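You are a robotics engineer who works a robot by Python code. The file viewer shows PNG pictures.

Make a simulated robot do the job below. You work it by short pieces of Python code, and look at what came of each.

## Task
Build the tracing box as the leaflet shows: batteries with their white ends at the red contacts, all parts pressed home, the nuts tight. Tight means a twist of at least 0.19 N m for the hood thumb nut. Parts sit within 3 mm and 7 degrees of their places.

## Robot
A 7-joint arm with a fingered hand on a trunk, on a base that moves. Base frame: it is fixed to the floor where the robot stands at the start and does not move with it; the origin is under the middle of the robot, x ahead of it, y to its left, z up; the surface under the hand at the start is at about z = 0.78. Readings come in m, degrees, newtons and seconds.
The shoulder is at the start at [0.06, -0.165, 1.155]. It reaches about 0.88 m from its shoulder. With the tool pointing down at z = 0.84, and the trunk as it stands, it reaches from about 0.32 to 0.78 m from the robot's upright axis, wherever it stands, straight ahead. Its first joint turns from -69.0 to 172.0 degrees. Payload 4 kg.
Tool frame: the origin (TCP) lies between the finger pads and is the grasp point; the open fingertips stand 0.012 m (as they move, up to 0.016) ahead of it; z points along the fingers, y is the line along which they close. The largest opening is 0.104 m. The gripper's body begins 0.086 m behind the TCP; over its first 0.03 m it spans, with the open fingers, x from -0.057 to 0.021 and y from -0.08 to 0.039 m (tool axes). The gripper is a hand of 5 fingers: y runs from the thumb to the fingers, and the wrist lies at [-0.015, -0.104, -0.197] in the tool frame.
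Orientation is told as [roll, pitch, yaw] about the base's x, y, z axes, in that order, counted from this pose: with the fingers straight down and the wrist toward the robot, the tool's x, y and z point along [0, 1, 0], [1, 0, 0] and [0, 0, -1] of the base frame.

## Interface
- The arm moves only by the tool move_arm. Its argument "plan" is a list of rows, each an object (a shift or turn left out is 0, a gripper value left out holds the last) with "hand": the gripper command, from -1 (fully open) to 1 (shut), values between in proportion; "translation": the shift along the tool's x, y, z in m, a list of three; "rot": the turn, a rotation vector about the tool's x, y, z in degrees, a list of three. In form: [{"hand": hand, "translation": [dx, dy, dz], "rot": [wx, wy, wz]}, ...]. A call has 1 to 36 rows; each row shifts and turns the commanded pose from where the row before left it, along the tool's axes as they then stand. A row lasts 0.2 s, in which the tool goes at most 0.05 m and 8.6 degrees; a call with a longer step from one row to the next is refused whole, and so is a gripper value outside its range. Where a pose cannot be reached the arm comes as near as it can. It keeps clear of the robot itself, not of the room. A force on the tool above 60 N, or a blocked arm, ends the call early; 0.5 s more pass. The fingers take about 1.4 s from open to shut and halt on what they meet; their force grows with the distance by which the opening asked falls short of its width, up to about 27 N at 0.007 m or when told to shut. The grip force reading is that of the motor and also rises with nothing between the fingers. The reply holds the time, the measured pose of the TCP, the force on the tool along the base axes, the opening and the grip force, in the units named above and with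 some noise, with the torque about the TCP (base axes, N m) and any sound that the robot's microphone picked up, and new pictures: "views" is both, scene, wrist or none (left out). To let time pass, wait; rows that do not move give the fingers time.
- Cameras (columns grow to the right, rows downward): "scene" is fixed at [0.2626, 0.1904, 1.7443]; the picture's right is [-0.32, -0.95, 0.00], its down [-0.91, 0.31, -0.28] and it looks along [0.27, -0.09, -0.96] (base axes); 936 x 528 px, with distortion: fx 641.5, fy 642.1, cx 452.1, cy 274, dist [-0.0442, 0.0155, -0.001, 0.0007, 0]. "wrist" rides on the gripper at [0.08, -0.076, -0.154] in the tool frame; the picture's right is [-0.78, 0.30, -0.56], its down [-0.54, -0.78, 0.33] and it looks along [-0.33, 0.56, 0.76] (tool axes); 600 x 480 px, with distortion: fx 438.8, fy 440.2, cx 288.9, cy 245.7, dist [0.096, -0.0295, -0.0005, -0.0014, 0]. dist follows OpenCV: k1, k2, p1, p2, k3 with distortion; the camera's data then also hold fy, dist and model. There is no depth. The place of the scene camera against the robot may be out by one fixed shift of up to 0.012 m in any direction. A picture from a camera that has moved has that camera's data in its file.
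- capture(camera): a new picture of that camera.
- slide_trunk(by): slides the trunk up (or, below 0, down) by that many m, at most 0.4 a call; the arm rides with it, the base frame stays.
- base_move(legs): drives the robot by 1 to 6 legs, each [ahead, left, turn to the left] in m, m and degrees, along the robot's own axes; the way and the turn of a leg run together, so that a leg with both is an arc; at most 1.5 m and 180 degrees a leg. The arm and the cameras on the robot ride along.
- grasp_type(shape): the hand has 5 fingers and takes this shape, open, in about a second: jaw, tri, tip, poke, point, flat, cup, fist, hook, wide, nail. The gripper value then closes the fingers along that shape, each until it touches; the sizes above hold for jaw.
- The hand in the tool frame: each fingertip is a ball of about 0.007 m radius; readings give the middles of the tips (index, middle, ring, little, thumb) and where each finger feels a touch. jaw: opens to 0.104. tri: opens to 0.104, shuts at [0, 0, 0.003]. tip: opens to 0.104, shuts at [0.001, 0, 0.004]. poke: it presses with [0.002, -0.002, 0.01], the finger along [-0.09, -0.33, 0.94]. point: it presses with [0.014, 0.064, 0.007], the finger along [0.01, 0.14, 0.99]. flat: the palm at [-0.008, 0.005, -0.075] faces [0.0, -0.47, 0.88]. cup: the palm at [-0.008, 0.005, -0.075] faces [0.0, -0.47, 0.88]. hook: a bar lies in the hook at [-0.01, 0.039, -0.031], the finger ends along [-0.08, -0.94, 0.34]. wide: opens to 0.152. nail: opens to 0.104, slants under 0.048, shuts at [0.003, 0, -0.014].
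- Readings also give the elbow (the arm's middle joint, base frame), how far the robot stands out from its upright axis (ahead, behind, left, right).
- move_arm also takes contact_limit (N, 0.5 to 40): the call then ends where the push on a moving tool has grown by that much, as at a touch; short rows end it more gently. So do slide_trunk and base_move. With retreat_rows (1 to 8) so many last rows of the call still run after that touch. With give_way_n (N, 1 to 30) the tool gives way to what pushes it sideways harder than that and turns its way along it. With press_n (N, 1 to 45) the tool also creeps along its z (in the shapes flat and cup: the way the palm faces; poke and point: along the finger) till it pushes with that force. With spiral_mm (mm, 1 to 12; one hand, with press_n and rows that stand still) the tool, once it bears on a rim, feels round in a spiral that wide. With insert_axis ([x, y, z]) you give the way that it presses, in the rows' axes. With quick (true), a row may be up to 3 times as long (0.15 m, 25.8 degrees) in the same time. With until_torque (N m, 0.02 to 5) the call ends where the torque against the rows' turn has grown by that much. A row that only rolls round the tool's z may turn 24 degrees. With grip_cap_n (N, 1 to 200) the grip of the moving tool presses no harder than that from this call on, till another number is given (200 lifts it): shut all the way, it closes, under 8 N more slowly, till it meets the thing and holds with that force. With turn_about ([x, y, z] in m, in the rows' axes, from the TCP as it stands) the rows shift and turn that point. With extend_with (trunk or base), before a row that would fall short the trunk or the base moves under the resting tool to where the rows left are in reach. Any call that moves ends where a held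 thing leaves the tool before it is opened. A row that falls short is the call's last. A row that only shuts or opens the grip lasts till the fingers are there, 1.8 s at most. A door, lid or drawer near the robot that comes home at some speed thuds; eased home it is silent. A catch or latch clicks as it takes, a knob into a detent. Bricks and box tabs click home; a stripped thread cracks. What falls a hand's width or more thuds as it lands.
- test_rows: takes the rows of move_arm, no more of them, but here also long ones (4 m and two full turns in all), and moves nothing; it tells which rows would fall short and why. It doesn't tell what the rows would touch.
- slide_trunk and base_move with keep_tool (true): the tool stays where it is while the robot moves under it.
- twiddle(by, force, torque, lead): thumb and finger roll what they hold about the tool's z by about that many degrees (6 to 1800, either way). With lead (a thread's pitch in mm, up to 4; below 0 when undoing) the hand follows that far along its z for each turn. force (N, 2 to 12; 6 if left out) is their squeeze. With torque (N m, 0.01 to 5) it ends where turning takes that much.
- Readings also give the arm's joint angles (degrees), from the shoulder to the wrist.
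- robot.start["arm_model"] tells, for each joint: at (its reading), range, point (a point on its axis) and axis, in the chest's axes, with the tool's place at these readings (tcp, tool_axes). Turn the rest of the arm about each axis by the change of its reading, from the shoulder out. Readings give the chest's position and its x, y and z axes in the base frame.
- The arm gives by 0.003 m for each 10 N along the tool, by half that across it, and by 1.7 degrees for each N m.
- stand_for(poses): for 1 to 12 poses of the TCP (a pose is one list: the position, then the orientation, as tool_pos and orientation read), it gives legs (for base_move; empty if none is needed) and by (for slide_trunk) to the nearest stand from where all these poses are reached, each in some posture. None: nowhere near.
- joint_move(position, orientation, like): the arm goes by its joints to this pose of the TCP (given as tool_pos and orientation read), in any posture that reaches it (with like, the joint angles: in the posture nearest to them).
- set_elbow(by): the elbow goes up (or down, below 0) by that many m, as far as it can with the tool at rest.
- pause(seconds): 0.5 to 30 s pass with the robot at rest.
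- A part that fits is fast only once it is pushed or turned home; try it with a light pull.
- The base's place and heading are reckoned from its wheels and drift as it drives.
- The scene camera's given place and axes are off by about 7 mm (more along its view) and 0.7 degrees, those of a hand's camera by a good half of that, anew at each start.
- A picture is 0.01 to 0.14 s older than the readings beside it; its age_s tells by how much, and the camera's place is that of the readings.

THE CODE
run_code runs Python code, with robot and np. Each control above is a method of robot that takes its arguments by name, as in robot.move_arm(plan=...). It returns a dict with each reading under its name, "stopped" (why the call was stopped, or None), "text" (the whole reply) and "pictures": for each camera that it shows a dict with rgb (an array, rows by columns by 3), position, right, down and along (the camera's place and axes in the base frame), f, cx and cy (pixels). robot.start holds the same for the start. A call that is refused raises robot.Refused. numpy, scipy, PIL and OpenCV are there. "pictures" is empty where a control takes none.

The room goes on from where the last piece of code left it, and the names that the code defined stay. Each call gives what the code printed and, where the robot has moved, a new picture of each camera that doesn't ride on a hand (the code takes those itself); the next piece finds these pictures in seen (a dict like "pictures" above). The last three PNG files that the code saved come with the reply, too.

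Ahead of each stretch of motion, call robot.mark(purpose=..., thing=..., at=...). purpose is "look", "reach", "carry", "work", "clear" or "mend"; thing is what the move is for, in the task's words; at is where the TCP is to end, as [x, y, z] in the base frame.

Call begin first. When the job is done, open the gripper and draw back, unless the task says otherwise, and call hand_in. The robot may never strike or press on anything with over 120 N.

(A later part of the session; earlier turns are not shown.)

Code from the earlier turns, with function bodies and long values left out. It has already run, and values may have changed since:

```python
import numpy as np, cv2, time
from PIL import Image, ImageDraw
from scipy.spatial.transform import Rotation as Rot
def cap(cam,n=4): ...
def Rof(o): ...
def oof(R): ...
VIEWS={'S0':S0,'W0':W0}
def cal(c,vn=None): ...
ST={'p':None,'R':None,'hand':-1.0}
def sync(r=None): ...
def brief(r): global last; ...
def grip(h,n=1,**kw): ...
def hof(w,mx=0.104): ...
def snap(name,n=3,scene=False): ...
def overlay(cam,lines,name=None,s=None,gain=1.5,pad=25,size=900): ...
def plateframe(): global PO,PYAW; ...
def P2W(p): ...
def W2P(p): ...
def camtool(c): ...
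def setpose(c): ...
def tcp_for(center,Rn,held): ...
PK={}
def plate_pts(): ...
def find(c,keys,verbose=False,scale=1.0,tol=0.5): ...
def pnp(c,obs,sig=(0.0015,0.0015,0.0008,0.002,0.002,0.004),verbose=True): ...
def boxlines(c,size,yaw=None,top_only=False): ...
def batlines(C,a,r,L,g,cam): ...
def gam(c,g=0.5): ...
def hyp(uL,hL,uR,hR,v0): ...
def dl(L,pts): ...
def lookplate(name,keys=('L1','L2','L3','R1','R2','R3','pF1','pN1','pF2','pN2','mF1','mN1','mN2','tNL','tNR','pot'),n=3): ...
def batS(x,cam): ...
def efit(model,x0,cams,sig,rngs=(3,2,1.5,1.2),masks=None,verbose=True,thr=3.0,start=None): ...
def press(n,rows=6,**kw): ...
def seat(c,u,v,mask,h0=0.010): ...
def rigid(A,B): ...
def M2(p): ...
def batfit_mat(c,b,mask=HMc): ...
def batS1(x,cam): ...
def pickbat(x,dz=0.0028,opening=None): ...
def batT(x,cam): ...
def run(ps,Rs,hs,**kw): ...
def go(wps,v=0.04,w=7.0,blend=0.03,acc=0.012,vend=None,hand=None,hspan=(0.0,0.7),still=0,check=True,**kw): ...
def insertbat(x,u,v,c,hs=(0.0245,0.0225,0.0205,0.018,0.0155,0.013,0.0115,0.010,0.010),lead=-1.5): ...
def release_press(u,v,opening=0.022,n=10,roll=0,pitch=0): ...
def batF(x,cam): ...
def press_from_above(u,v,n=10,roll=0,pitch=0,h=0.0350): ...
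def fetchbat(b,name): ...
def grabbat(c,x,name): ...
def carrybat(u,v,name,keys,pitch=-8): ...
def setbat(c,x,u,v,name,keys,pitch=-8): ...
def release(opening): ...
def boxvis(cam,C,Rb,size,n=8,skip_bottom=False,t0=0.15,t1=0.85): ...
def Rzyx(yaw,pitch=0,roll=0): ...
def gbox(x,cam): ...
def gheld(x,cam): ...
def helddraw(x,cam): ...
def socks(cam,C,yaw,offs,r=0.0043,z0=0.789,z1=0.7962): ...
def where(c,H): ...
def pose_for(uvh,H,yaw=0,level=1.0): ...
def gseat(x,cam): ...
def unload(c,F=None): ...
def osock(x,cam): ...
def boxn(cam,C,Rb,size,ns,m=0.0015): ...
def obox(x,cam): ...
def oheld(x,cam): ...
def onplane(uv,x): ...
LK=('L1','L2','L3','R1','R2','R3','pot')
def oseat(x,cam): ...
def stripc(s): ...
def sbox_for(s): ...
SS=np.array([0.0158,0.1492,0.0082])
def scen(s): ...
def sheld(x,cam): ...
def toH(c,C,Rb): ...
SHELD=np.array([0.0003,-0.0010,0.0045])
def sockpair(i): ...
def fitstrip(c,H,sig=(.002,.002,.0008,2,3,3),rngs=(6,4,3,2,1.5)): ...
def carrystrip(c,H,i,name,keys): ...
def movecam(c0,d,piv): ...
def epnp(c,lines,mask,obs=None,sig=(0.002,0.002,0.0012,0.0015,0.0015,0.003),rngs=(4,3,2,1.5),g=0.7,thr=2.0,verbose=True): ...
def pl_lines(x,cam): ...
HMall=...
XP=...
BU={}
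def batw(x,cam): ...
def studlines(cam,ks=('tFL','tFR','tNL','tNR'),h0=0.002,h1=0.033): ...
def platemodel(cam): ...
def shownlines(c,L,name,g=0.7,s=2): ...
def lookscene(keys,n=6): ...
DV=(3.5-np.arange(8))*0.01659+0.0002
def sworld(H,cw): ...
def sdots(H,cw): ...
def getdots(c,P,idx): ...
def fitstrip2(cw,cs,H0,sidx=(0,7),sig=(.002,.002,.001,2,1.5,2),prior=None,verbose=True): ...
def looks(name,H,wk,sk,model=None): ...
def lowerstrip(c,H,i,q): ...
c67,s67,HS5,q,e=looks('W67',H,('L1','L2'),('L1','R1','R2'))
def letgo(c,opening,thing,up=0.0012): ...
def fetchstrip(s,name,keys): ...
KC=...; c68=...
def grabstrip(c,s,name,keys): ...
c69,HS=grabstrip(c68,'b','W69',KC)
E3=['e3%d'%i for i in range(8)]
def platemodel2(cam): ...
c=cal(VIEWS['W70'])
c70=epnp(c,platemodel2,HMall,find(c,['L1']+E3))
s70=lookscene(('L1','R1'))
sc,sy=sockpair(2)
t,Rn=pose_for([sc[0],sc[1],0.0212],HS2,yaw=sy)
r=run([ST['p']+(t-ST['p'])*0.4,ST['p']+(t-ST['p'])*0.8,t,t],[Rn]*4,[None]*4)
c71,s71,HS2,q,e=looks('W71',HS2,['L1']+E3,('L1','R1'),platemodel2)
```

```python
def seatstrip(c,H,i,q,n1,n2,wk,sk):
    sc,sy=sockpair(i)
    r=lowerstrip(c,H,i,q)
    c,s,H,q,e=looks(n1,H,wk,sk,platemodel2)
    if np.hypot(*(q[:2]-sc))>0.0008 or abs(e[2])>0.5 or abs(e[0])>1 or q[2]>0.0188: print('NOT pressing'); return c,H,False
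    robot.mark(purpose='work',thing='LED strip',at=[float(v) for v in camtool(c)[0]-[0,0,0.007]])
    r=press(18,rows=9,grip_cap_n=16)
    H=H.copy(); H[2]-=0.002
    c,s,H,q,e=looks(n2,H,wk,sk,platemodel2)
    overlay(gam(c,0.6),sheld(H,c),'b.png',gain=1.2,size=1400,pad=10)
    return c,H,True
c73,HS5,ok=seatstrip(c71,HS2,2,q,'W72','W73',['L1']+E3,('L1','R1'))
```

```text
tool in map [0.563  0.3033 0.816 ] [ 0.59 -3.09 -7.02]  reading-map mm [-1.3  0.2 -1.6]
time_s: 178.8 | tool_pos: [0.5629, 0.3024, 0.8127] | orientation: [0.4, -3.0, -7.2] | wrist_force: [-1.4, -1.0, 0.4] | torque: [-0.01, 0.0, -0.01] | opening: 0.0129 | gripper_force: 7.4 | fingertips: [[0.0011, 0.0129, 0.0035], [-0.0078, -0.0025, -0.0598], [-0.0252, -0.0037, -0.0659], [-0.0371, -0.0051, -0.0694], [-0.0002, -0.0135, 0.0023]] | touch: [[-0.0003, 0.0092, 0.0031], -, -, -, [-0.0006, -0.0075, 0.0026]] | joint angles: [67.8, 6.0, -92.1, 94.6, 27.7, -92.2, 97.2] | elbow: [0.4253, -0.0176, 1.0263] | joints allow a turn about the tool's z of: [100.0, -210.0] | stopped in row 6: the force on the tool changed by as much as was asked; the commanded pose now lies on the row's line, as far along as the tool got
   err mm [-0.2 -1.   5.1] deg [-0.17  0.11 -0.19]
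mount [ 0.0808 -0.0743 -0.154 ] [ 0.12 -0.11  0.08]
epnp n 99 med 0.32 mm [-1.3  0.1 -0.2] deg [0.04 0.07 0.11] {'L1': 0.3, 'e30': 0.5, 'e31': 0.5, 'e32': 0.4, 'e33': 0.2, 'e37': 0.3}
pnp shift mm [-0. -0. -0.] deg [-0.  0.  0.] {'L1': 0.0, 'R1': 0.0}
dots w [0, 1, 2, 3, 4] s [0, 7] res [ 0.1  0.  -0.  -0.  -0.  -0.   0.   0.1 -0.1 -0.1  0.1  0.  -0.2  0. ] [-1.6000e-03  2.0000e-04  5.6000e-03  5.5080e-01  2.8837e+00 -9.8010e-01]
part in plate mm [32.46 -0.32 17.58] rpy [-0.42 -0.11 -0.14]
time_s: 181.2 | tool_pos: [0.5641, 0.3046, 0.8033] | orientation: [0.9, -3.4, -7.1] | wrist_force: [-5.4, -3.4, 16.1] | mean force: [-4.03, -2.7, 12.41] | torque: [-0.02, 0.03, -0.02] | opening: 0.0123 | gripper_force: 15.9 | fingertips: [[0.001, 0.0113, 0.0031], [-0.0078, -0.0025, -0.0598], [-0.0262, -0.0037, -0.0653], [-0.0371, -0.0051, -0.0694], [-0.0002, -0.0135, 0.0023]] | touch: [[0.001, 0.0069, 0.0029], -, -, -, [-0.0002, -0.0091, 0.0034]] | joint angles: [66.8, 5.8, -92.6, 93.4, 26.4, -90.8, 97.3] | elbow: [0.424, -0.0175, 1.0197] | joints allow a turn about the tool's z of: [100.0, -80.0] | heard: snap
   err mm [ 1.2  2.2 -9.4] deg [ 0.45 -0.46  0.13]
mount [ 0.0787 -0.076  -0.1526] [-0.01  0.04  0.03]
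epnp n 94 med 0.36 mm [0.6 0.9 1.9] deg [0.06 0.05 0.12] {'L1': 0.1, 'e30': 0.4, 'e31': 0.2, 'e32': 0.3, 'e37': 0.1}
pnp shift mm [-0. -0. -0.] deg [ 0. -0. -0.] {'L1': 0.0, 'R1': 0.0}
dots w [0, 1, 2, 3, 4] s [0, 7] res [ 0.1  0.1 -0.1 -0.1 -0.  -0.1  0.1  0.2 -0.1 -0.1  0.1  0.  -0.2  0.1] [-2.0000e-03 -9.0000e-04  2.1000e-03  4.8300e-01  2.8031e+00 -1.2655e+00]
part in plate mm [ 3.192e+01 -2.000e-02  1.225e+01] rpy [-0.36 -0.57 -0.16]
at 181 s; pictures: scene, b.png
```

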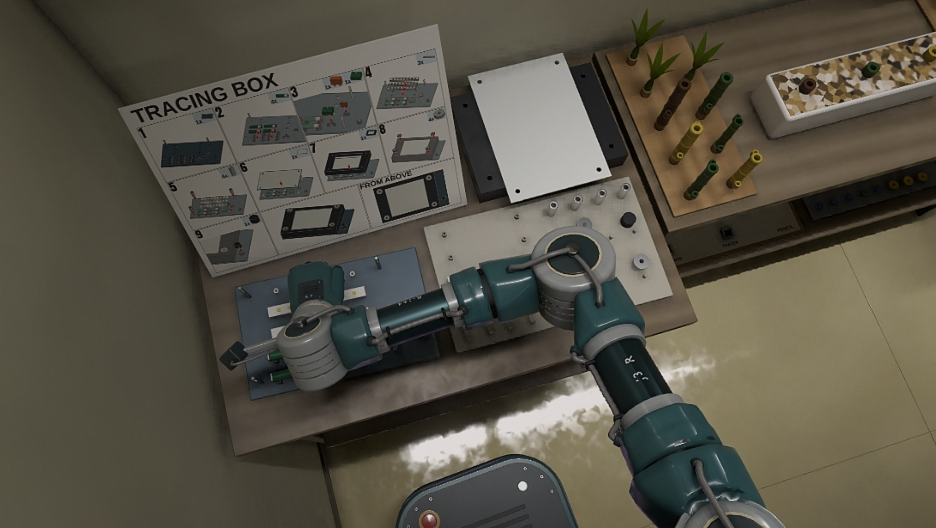

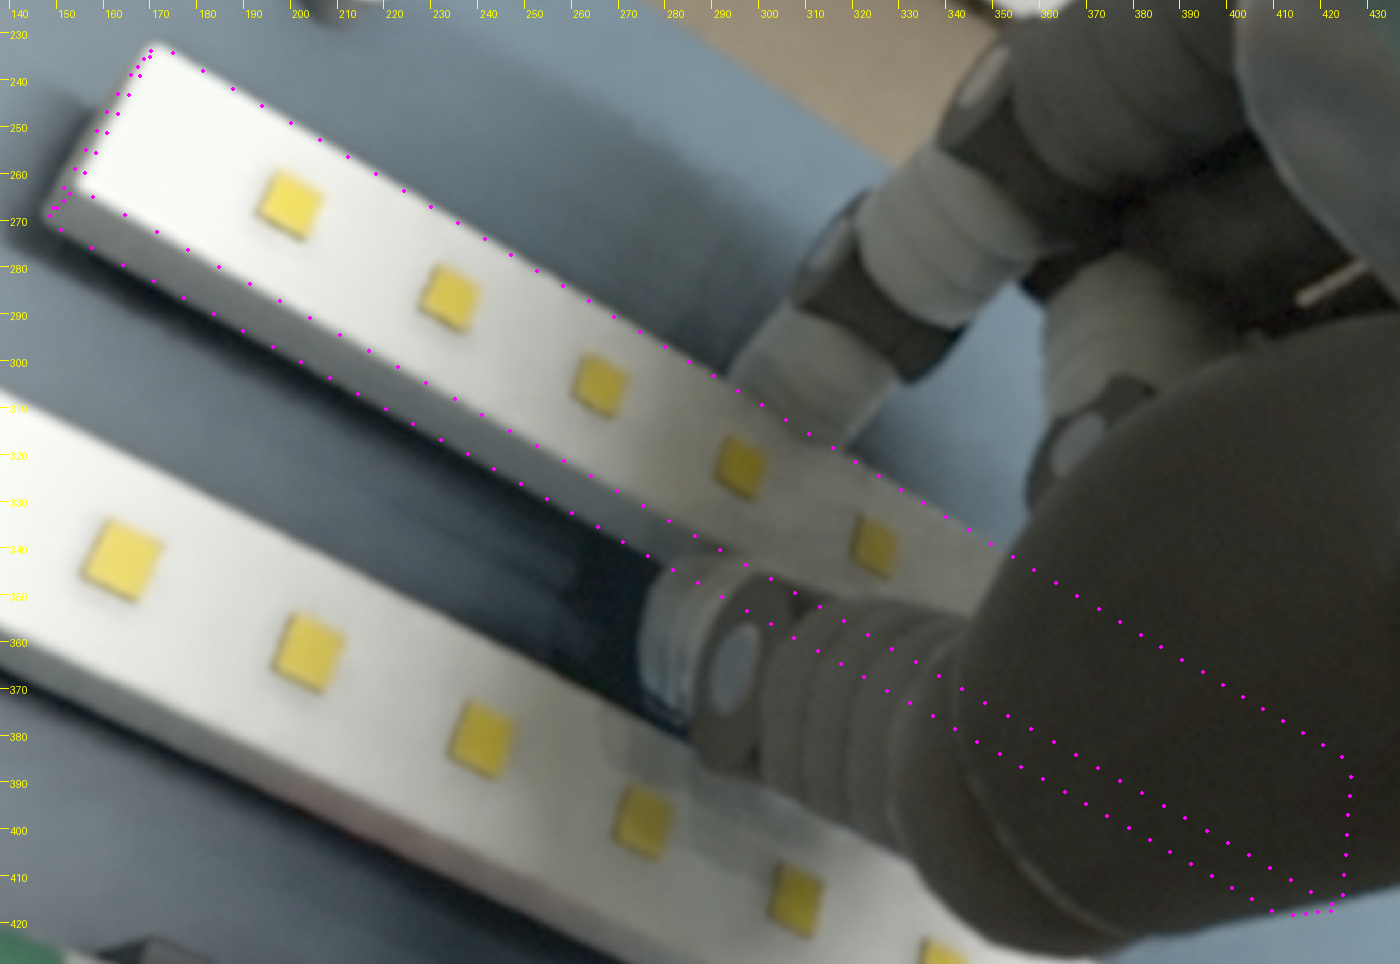

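```python
r=letgo(c73,0.0215,'LED strip',up=0.0005)
if r['opening']>0.0175:
    KD=['fc0','fc1','fc2','fc3','fc4']
    c74=fetchstrip('c','W74',KD)
    c75,HS=grabstrip(c74,'c','W75',KD)
    if HS is not None: overlay(gam(c75,0.8),sheld(HS,c75),'b.png',gain=1.1,size=1400,pad=10)
```

```text
tool in map [0.5645 0.3041 0.8035] [ 0.94 -3.36 -7.02]  reading-map mm [-0.4  0.5 -0.2]
time_s: 183.4 | tool_pos: [0.5662, 0.3023, 0.8036] | orientation: [0.6, -3.0, -7.1] | wrist_force: [1.6, 0.5, 2.0] | torque: [-0.02, 0.06, -0.04] | opening: 0.0182 | gripper_force: 0.1 | fingertips: [[0.0009, 0.0138, 0.0031], [-0.0078, -0.0025, -0.0598], [-0.0262, -0.0037, -0.0653], [-0.0371, -0.0051, -0.0694], [0.001, -0.0164, 0.0033]] | touch: [-, -, -, -, [0.0015, -0.022, -0.0012]] | joint angles: [66.9, 6.1, -92.2, 93.8, 26.8, -91.3, 96.8] | elbow: [0.4207, -0.0197, 1.0207] | joints allow a turn about the tool's z of: [100.0, -80.0]
   err mm [ 1.7 -1.8 -0.4] deg [-0.29  0.4  -0.1 ]
time_s: 186.9 | tool_pos: [0.5213, 0.0282, 0.8227] | orientation: [0.0, -3.1, -5.4] | wrist_force: [0.6, -0.3, 0.3] | torque: [0.01, 0.01, 0.0] | opening: 0.0251 | gripper_force: 0.0 | fingertips: [[0.0, 0.0191, 0.0038], [-0.0091, -0.0045, -0.0478], [-0.0255, -0.0067, -0.0549], [-0.0368, -0.0083, -0.0616], [-0.0001, -0.0204, 0.0023]] | joint angles: [64.9, 55.6, -90.4, 127.8, 25.1, -77.5, 87.0] | elbow: [0.3007, -0.2735, 1.0678] | joints allow a turn about the tool's z of: [90.0, -240.0]
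   err mm [-0.5 -0.  -2.3] deg [-0.01 -0.1   0.12]
mount [ 0.0813 -0.0758 -0.1555] [ 0.09 -0.11  0.04]
pnp shift mm [-0.1 -1.2 -0.8] deg [ 0.   -0.    0.03] {'fc0': 0.1, 'fc1': 0.1, 'fc2': 0.1, 'fc3': 0.2, 'fc4': 0.2}
[0.52143121 0.02865726 0.82300988]
tool in map [0.5214 0.0287 0.823 ] [ 0.14 -3.12 -5.31]  reading-map mm [-0.1 -0.5 -0.3]
time_s: 187.9 | tool_pos: [0.5226, 0.0298, 0.8052] | orientation: [0.2, -2.9, -6.0] | wrist_force: [0.0, 0.1, 0.0] | mean force: [0.05, 0.15, -0.31] | torque: [0.02, -0.02, -0.03] | opening: 0.0251 | gripper_force: 0.1 | fingertips: [[0.0, 0.0191, 0.0038], [-0.0091, -0.0045, -0.0478], [-0.0255, -0.0067, -0.0549], [-0.0368, -0.0083, -0.0616], [-0.0001, -0.0204, 0.0023]] | joint angles: [63.0, 54.7, -91.0, 126.0, 22.9, -76.5, 88.0] | elbow: [0.3003, -0.2673, 1.0603] | joints allow a turn about the tool's z of: [90.0, -60.0]
   err mm [ 0.8  1.6 -0.5] deg [ 0.21  0.08 -0.47]
mount [ 0.0797 -0.0758 -0.1547] [ 0.15  0.   -0.23]
off mm [-1.7 -1.3 -0. ] [ 0.11753064 -2.94403538 -5.80396214]
tool in map [0.5233 0.0298 0.8058] [ 0.12 -2.94 -5.8 ]  reading-map mm [-0.7 -0.  -0.6]
time_s: 189.6 | tool_pos: [0.5205, 0.0268, 0.8066] | orientation: [0.2, -2.9, -6.0] | wrist_force: [-1.0, -0.4, -1.0] | torque: [-0.01, 0.02, -0.01] | opening: 0.0126 | gripper_force: 7.5 | fingertips: [[0.0018, 0.0131, 0.0042], [-0.0087, -0.0046, -0.0523], [-0.0253, -0.0071, -0.0598], [-0.0359, -0.0083, -0.0659], [0.0009, -0.0115, 0.0028]] | touch: [[0.0005, 0.0094, 0.0034], -, -, -, [0.0003, -0.0072, 0.0034]] | joint angles: [64.7, 55.1, -92.8, 126.6, 23.3, -76.2, 88.8] | elbow: [0.3027, -0.268, 1.0615] | joints allow a turn about the tool's z of: [90.0, -60.0]
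   err mm [-1.7 -1.9  0.8] deg [ 0.09  0.04 -0.19]
mount [ 0.0815 -0.0757 -0.1539] [ 0.03  0.16 -0.08]
held [9.0000e-04 6.0000e-04 4.7000e-03 1.1721e+00 2.9840e+00 2.3400e-02]
at 190 s; pictures: scene, a.png, b.png
```

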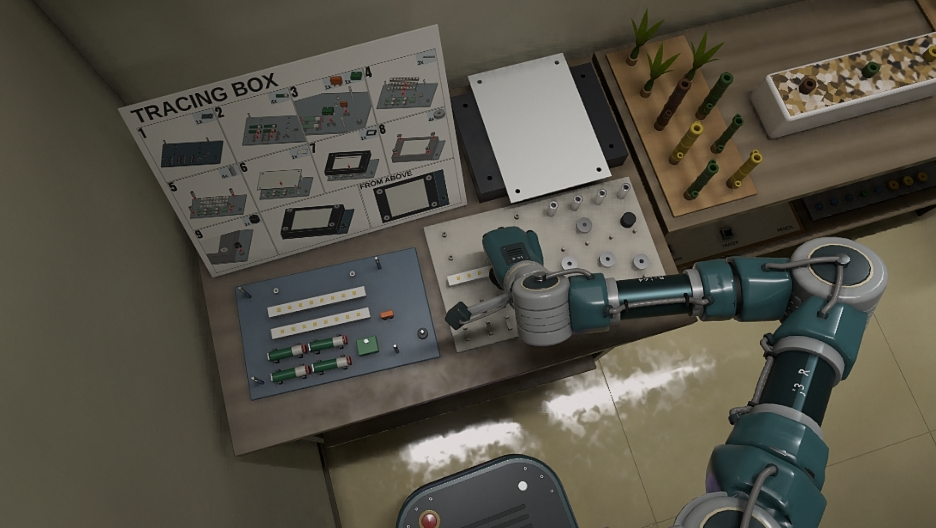

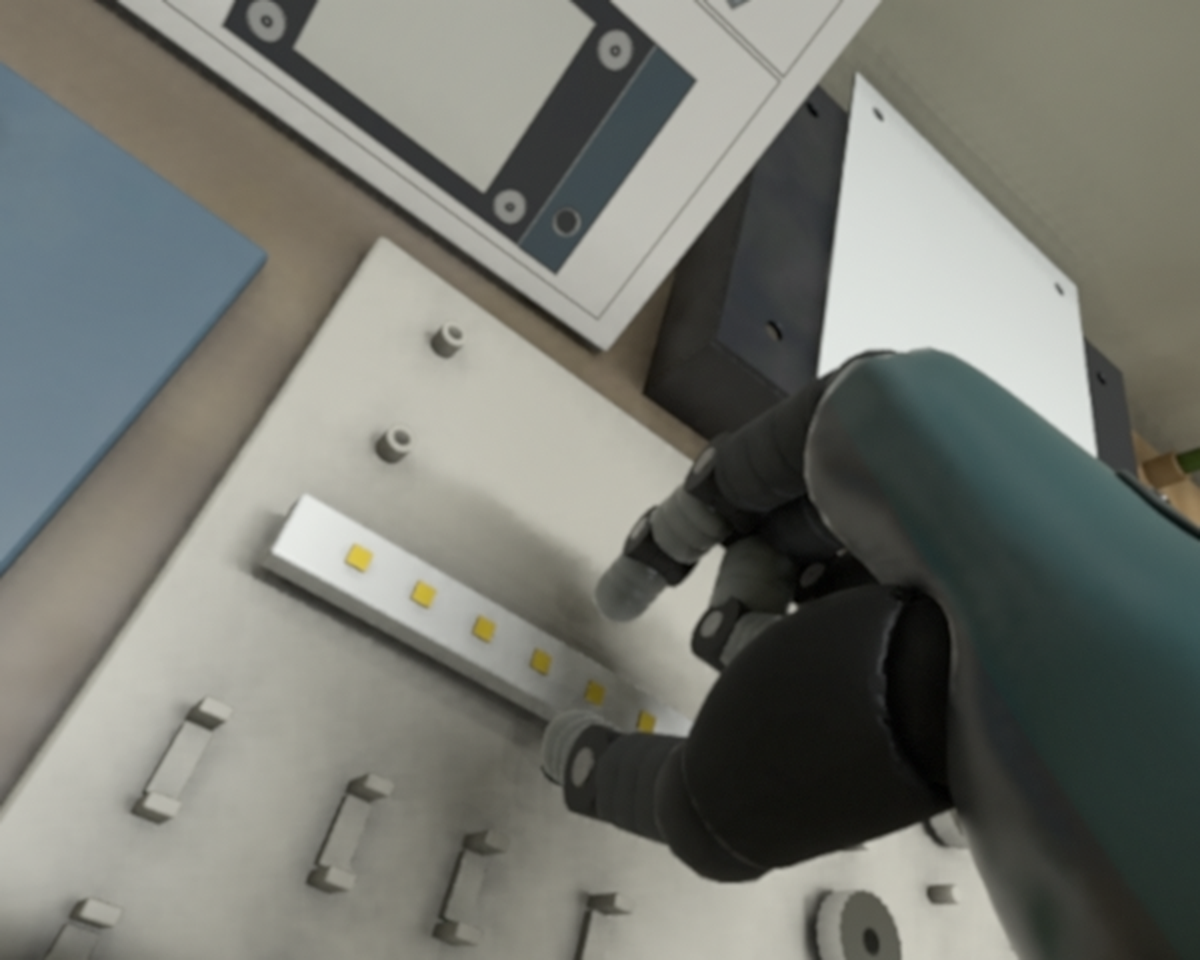

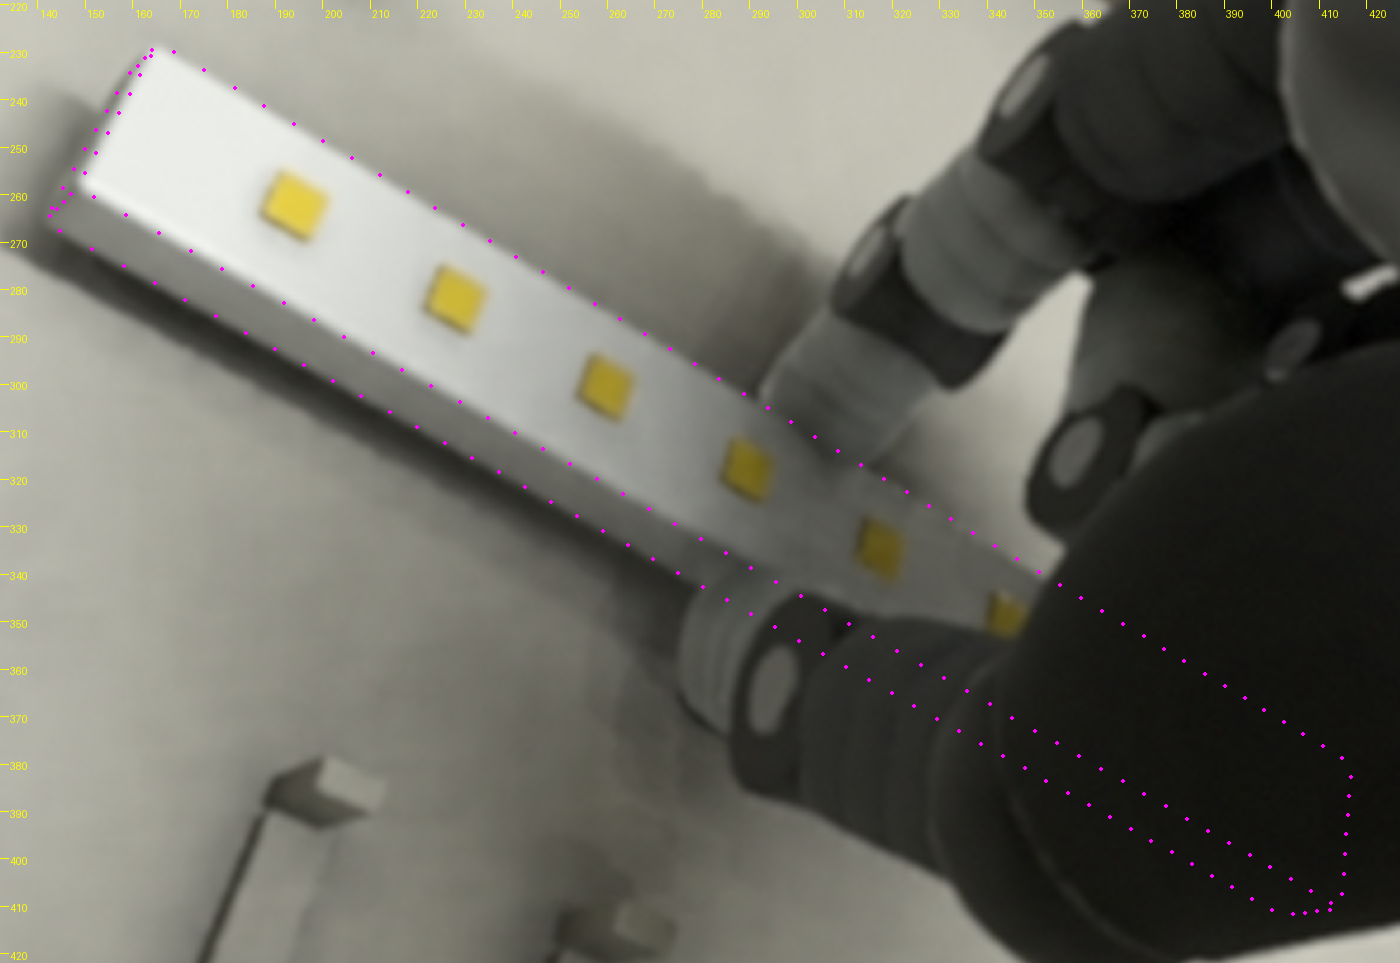

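```python
for i in range(8): PK['e2%d'%i]=np.array([0.03195,DV[i],0.0179])
E2=['e2%d'%i for i in range(8)]
def lookscene(keys,n=6):
    c=cal(cap('scene',n)); ob=find(c,keys) if keys else {}
    return pnp(c,ob,sig=(0.0005,0.0005,0.0003,0.0003,0.0003,0.0005)) if ob else c
def platemodel2(cam): return pl_lines(XP,cam)[:3]+studlines(cam,('tFL',))
c76=carrystrip(c75,HS,1,'W76',LK)
c76=epnp(c76,platemodel2,HMall,find(c76,E2[:4]+E2[6:]+E3[:3])); s76=lookscene(()); HS2=fitstrip2(c76,s76,HS); q,e=where(c76,HS2)
overlay(s76,[sdots(HS2,c76)]+boxn(s76,*sworld(HS2,c76),SS,(3,20,2)),'b.png',gain=1.4,size=1300,pad=25)
```

```text
tool in map [0.5201 0.0278 0.8059] [ 0.04 -2.98 -5.89]  reading-map mm [ 0.4 -1.   0.7]
time_s: 192.5 | tool_pos: [0.5955, 0.2959, 0.8201] | orientation: [0.0, -2.8, -7.1] | wrist_force: [0.3, 0.6, -0.2] | torque: [0.04, -0.02, 0.06] | opening: 0.0126 | gripper_force: 7.3 | fingertips: [[0.0018, 0.0131, 0.0042], [-0.0078, -0.0027, -0.0584], [-0.0243, -0.0047, -0.0645], [-0.0372, -0.0052, -0.0705], [0.0009, -0.0115, 0.0028]] | touch: [[0.0014, 0.0102, 0.004], -, -, -, [0.0014, -0.0061, 0.0029]] | joint angles: [69.6, 6.2, -90.6, 89.9, 29.6, -88.9, 92.9] | elbow: [0.4292, -0.0186, 1.0349] | joints allow a turn about the tool's z of: [90.0, -170.0]
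   err mm [-0.9 -1.7  0.8] deg [-0.01  0.19  0.39]
mount [ 0.08   -0.0757 -0.1551] [-0.   -0.04  0.01]
epnp n 46 med 0.35 mm [ 1.2  1.7 -0.2] deg [ 0.01 -0.06  0.1 ] {'e20': 0.3, 'e21': 0.2, 'e22': 0.2, 'e23': 0.1, 'e27': 0.4, 'e30': 0.2, 'e31': 0.2, 'e32': 0.3}
dots w [0, 1, 2, 3, 4] s [0, 7] res [ 0.1  0.   0.   0.  -0.1 -0.   0.   0.1  0.  -0.1  0.  -0.1 -0.3  0.1] [9.0000e-04 9.0000e-04 5.0000e-03 1.8269e+00 3.0019e+00 2.5020e-01]
part in plate mm [6.668e+01 3.000e-02 2.658e+01] rpy [0.22 0.17 1.16]
at 192 s; pictures: scene, a.png, b.png
```

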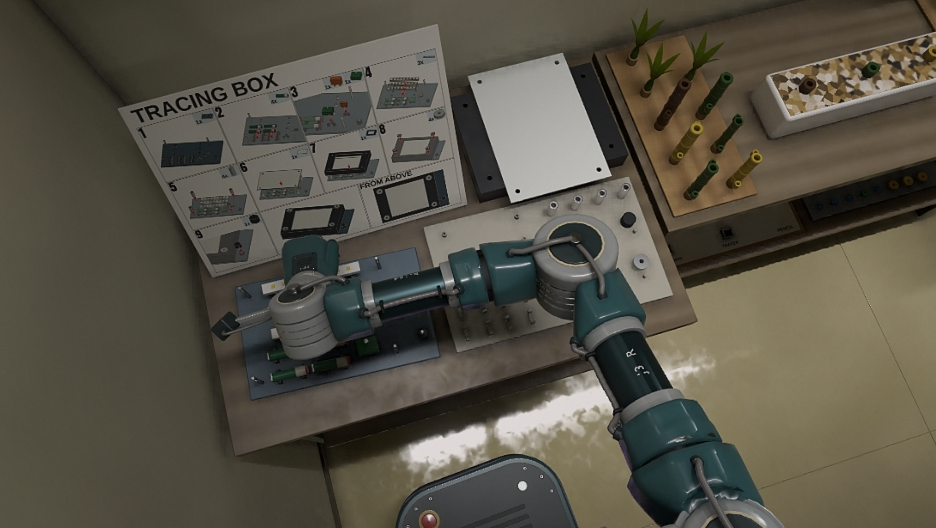

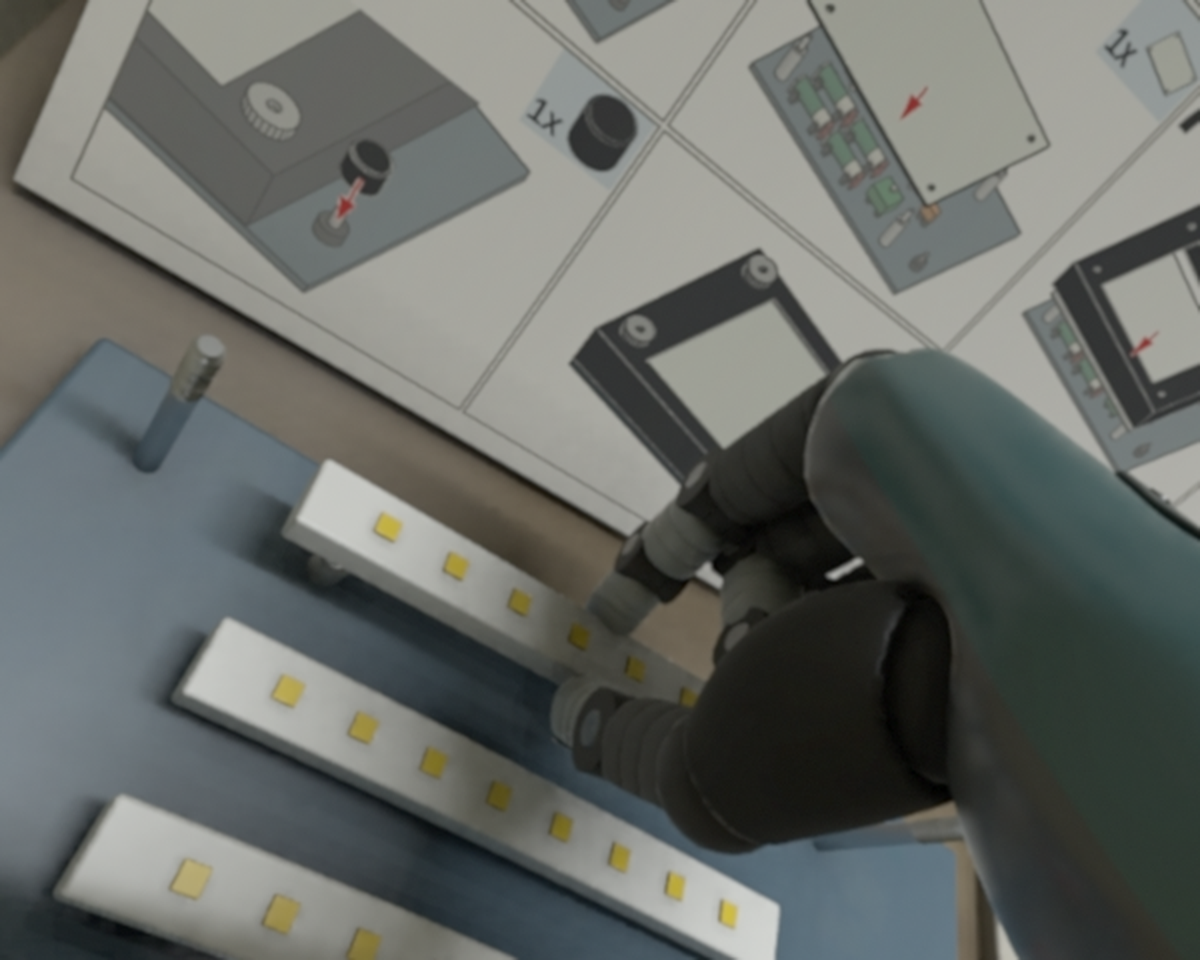

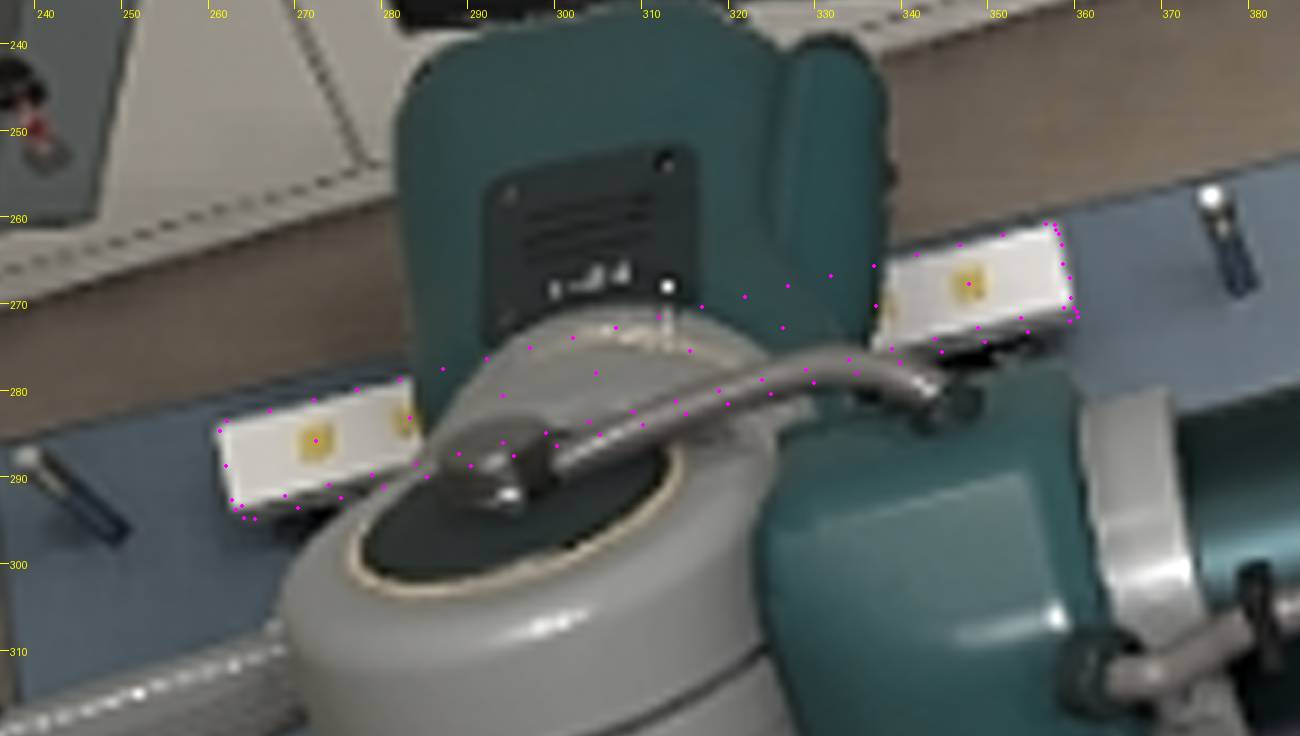

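```python
WK=E2[:4]+E2[6:]+E3[:3]
sc,sy=sockpair(1); setpose(c76)
t,Rn=pose_for([sc[0],sc[1],0.0212],HS2,yaw=sy+0.2)
r=run([ST['p']+(t-ST['p'])*0.4,ST['p']+(t-ST['p'])*0.8,t,t],[Rn]*4,[None]*4)
c77,s77,HS2,q,e=looks('W77',HS2,WK,(),platemodel2); print(sc*1000)
if np.hypot(*(q[:2]-sc))<0.0008 and abs(e[2])<0.4 and abs(e[0])<0.8:
    c79,HS5,ok=seatstrip(c77,HS2,1,q,'W78','W79',WK,())
```

```text
tool in map [0.5967 0.2977 0.8206] [ 0.06 -2.84 -7.  ]  reading-map mm [-1.2 -1.8 -0.5]
time_s: 193.5 | tool_pos: [0.5944, 0.2981, 0.8142] | orientation: [-0.4, -2.9, -8.2] | wrist_force: [0.3, 0.5, -0.4] | torque: [0.01, 0.02, 0.0] | opening: 0.0128 | gripper_force: 7.3 | fingertips: [[0.0018, 0.0131, 0.0042], [-0.0078, -0.0027, -0.0584], [-0.0243, -0.0047, -0.0645], [-0.0372, -0.0052, -0.0705], [0.0005, -0.0123, 0.0035]] | touch: [[0.001, 0.0089, 0.004], -, -, -, [0.0007, -0.007, 0.0035]] | joint angles: [69.0, 5.5, -90.8, 89.0, 29.1, -89.8, 93.9] | elbow: [0.4282, -0.0143, 1.0307] | joints allow a turn about the tool's z of: [90.0, -170.0]
   err mm [-1.6  0.4 -1. ] deg [-0.23  0.14 -0.27]
mount [ 0.0811 -0.0758 -0.1543] [-0.06 -0.03  0.09]
epnp n 56 med 0.24 mm [ 1.  -1.   0.9] deg [ 0.03 -0.03  0.01] {'e20': 0.4, 'e21': 0.3, 'e22': 0.1, 'e30': 0.2, 'e31': 0.1, 'e32': 0.1}
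dots w [0, 1, 2, 3, 4] s [0, 7] res [ 0.1  0.   0.   0.  -0.1 -0.   0.   0.1  0.  -0.1 -0.  -0.1 -0.3  0. ] [9.0000e-04 1.0000e-03 5.1000e-03 1.7545e+00 3.0062e+00 1.1090e-01]
part in plate mm [65.34  0.2  20.87] rpy [-0.28  0.12 -0.22]
[ 6.60175549e+01 -4.24530191e-02]
tool in map [0.5954 0.2981 0.815 ] [-0.3  -2.89 -8.28]  reading-map mm [-1.   0.  -0.8]
time_s: 195.0 | tool_pos: [0.5959, 0.297, 0.8131] | orientation: [-0.4, -2.9, -8.2] | wrist_force: [-0.8, 0.0, 1.2] | torque: [0.04, -0.02, 0.0] | opening: 0.0137 | gripper_force: 7.5 | fingertips: [[0.0013, 0.0133, 0.003], [-0.0078, -0.0027, -0.0584], [-0.0256, -0.0038, -0.0652], [-0.0372, -0.0052, -0.0705], [0.0014, -0.013, 0.0034]] | touch: [[0.0016, 0.0094, 0.0033], -, -, -, [0.0008, -0.0067, 0.0027]] | joint angles: [68.8, 5.5, -90.8, 88.7, 28.9, -89.4, 93.7] | elbow: [0.4268, -0.0158, 1.0298] | joints allow a turn about the tool's z of: [90.0, -170.0] | stopped in row 5: the force on the tool changed by as much as was asked; the commanded pose now lies on the row's line, as far along as the tool got
   err mm [-0.1 -0.8  6.2] deg [-0.1   0.01  0.08]
mount [ 0.0799 -0.0755 -0.1536] [-0.04 -0.03  0.07]
epnp n 42 med 0.24 mm [1.  0.5 1. ] deg [ 0.04 -0.04 -0.01] {'e20': 0.3, 'e21': 0.2, 'e22': 0.0, 'e23': 0.2, 'e30': 0.2, 'e31': 0.0}
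dots w [0, 1, 2, 3, 4] s [0, 7] res [ 0.   0.1  0.1  0.  -0.1 -0.   0.2  0.1 -0.2 -0.1  0.  -0.1 -0.4  0. ] [ 1.0000e-03  3.0000e-04  4.5000e-03 -1.7848e+00  2.9466e+00 -7.6200e-02]
part in plate mm [66.44 -0.23 19.72] rpy [-0.28  0.02 -3.75]
NOT pressing
at 195 s; pictures: scene
```

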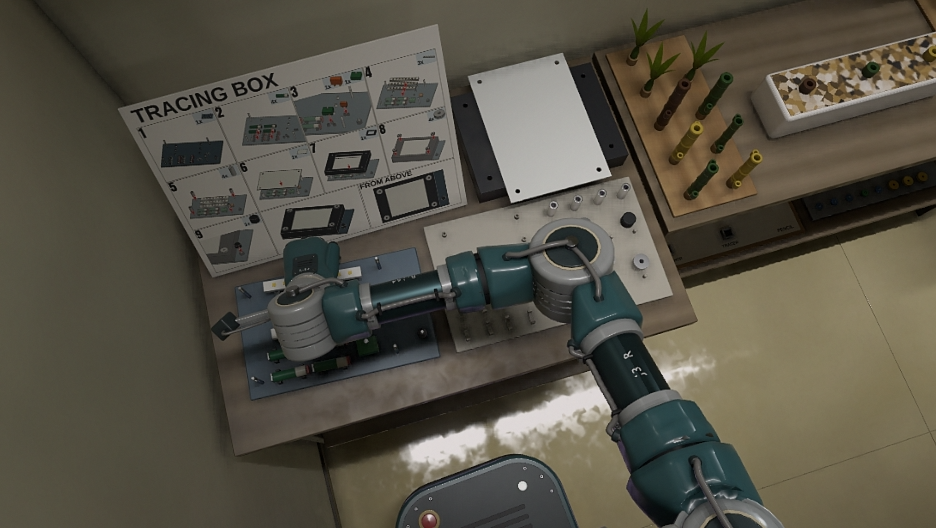

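```python
c78=c79; H78=HS5
overlay(gam(c78,0.55),sheld(H78,c78)+socks(c78,P2W([*sockpair(1)[0],0]),PYAW,[(0,0.060)],r=0.004,z1=0.7969),'a.png',gain=1.2,size=1400,pad=10)
overlay(gam(c77,0.55),sheld(HS2,c77)+socks(c77,P2W([*sockpair(1)[0],0]),PYAW,[(0,0.060)],r=0.004,z1=0.7969),'b.png',gain=1.2,size=1400,pad=10)
s78=lookscene(()); overlay(gam(s78,0.7),[sdots(H78,c78)]+socks(s78,P2W([*sockpair(1)[0],0]),PYAW,[(0,0.060),(0,-0.06)],r=0.004,z1=0.7969),'c.png',gain=1.3,size=1300,pad=25)
```

```text
at 195 s; pictures: a.png, b.png, c.png
```

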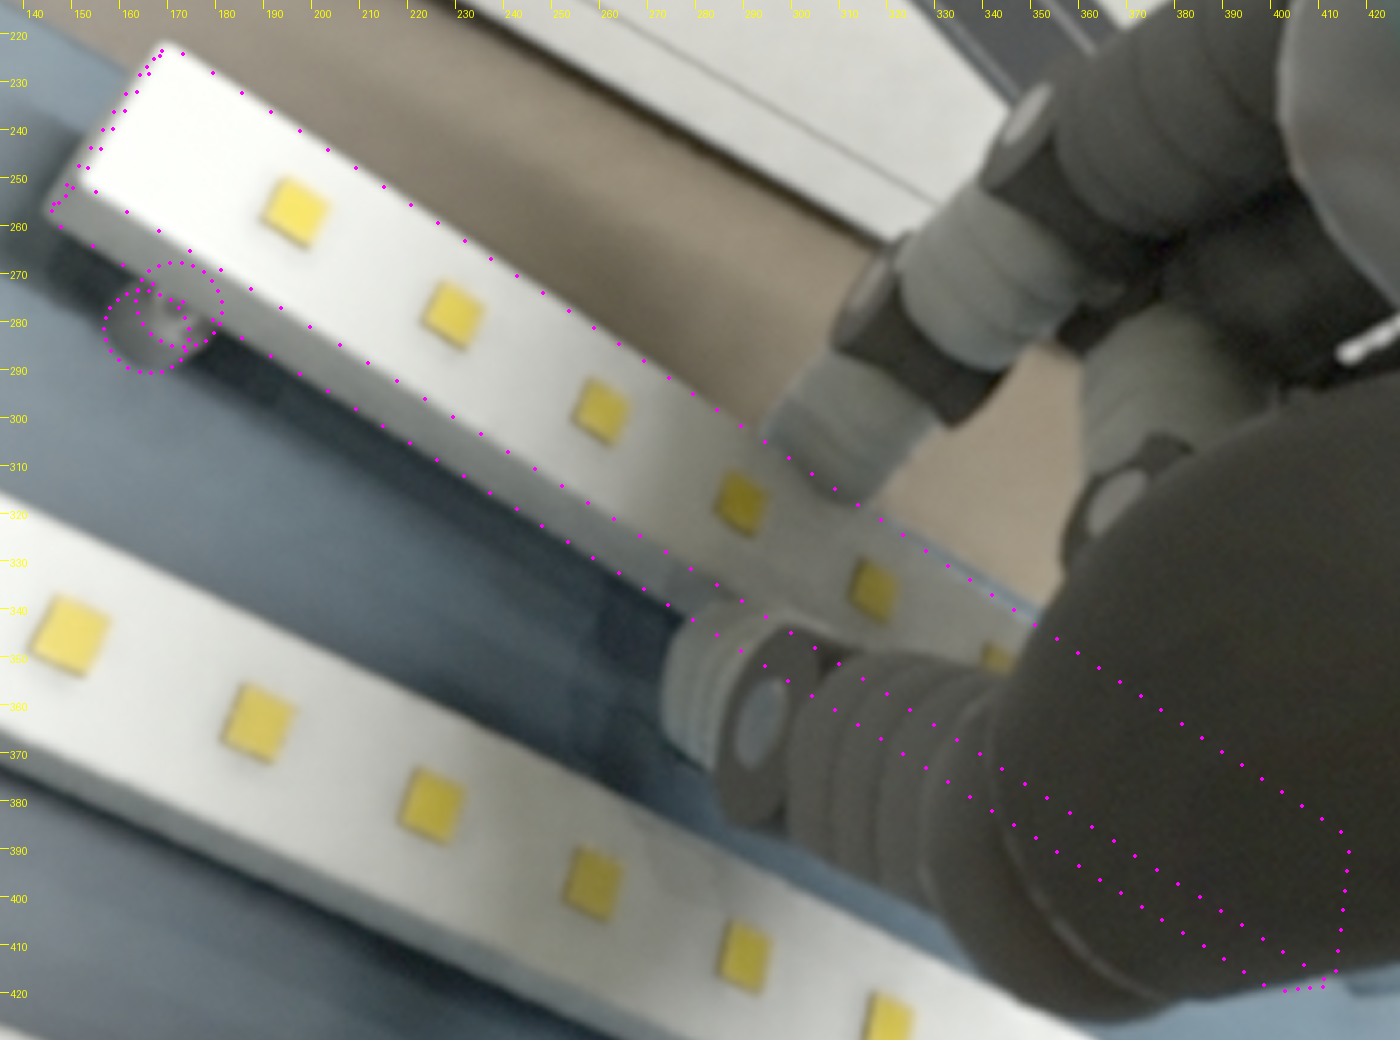

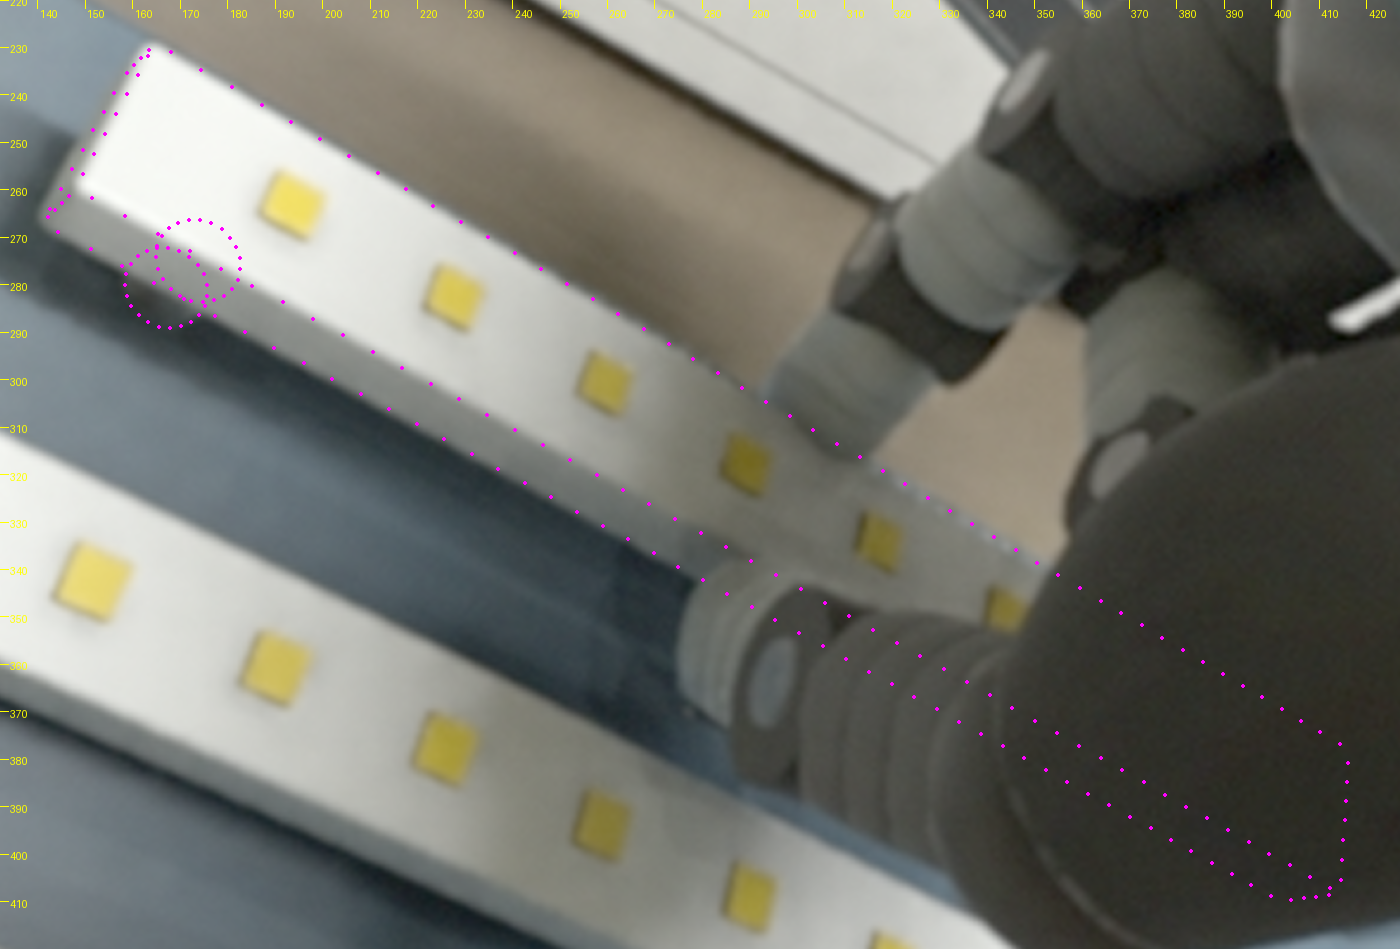

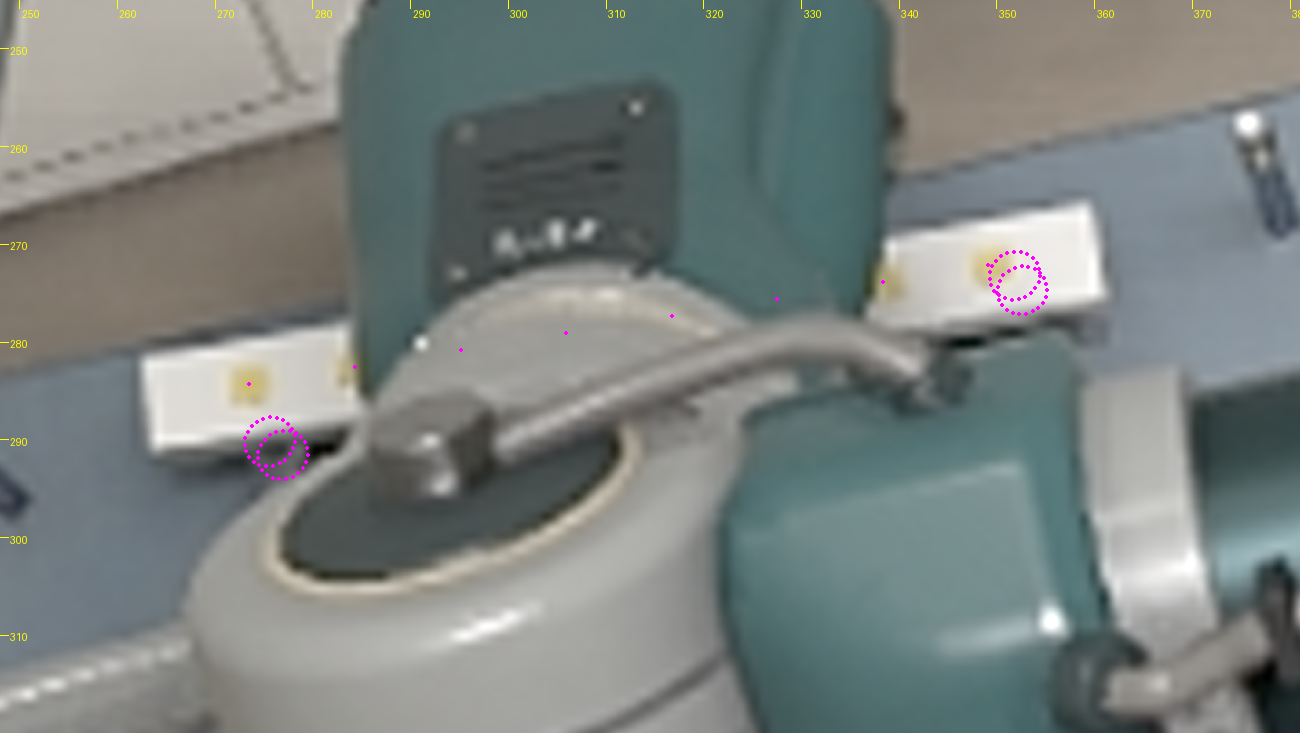

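```python
sc,sy=sockpair(1); unload(c78); p,R=camtool(c78)
t,Rn=pose_for([sc[0],sc[1],0.0222],H78,yaw=sy)
robot.mark(purpose='mend',thing='LED strip',at=[float(v) for v in t])
up=p+[0,0,0.0025]
Rh=Rot.from_rotvec(Rot.from_matrix(Rn@R.T).as_rotvec()*0.5).as_matrix()@R
r=run([up,(up+t)/2,t,t,t],[R,Rh,Rn,Rn,Rn],[None]*5)
c80,s80,HS2,q,e=looks('W80',H78,WK,(),platemodel2)
if abs(HS2[3]-H78[3])>0.8: HS2=fitstrip2(c80,s80,HS2); q,e=where(c80,HS2)
```

```text
tool in map [0.5971 0.2973 0.8133] [-0.3  -2.92 -8.28]  reading-map mm [-1.2 -0.3 -0.2]
time_s: 196.2 | tool_pos: [0.5956, 0.2973, 0.815] | orientation: [-0.1, -3.0, -4.5] | wrist_force: [-0.4, -0.1, 0.0] | mean force: [0.0, -0.08, -0.43] | torque: [-0.05, -0.01, -0.02] | opening: 0.0138 | gripper_force: 7.3 | fingertips: [[0.0013, 0.0133, 0.003], [-0.0078, -0.0027, -0.0584], [-0.0256, -0.0038, -0.0652], [-0.0372, -0.0052, -0.0705], [-0.0007, -0.0133, 0.0031]] | touch: [[0.0002, 0.0084, 0.0028], -, -, -, [0.0011, -0.0073, 0.0024]] | joint angles: [69.0, 7.1, -90.9, 90.6, 28.9, -87.1, 91.2] | elbow: [0.426, -0.0256, 1.0333] | joints allow a turn about the tool's z of: [90.0, -170.0]
   err mm [-1.2 -0.2 -0.8] deg [-0.09 -0.05  0.04]
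mount [ 0.0797 -0.0761 -0.1534] [ 0.03 -0.04 -0.09]
epnp n 56 med 0.51 mm [-0.   0.   1.3] deg [0.03 0.01 0.15] {'e20': 0.5, 'e21': 0.3, 'e22': 0.2, 'e23': 0.1, 'e27': 0.4, 'e30': 0.2, 'e31': 0.1, 'e32': 0.2}
dots w [0, 1, 2, 3, 4] s [0, 7] res [ 0.  -0.  -0.   0.  -0.1 -0.1  0.1  0.2 -0.1  0.1  0.  -0.  -0.3 -0.1] [ 6.0000e-04  1.0000e-04  4.9000e-03  8.1240e-01  2.9415e+00 -4.4800e-01]
part in plate mm [64.62 -1.09 21.5 ] rpy [-0.58 -0.02  2.88]
dots w [0, 1, 2, 3, 4] s [0, 7] res [ 0.1 -0.  -0.   0.  -0.1 -0.1  0.1  0.2 -0.1  0.1  0.1 -0.  -0.4 -0.2] [ 6.0000e-04  2.0000e-04  4.9000e-03  8.1830e-01  2.9429e+00 -4.5880e-01]
part in plate mm [64.64 -1.1  21.47] rpy [-0.59 -0.02  2.89]
at 196 s; pictures: scene
```

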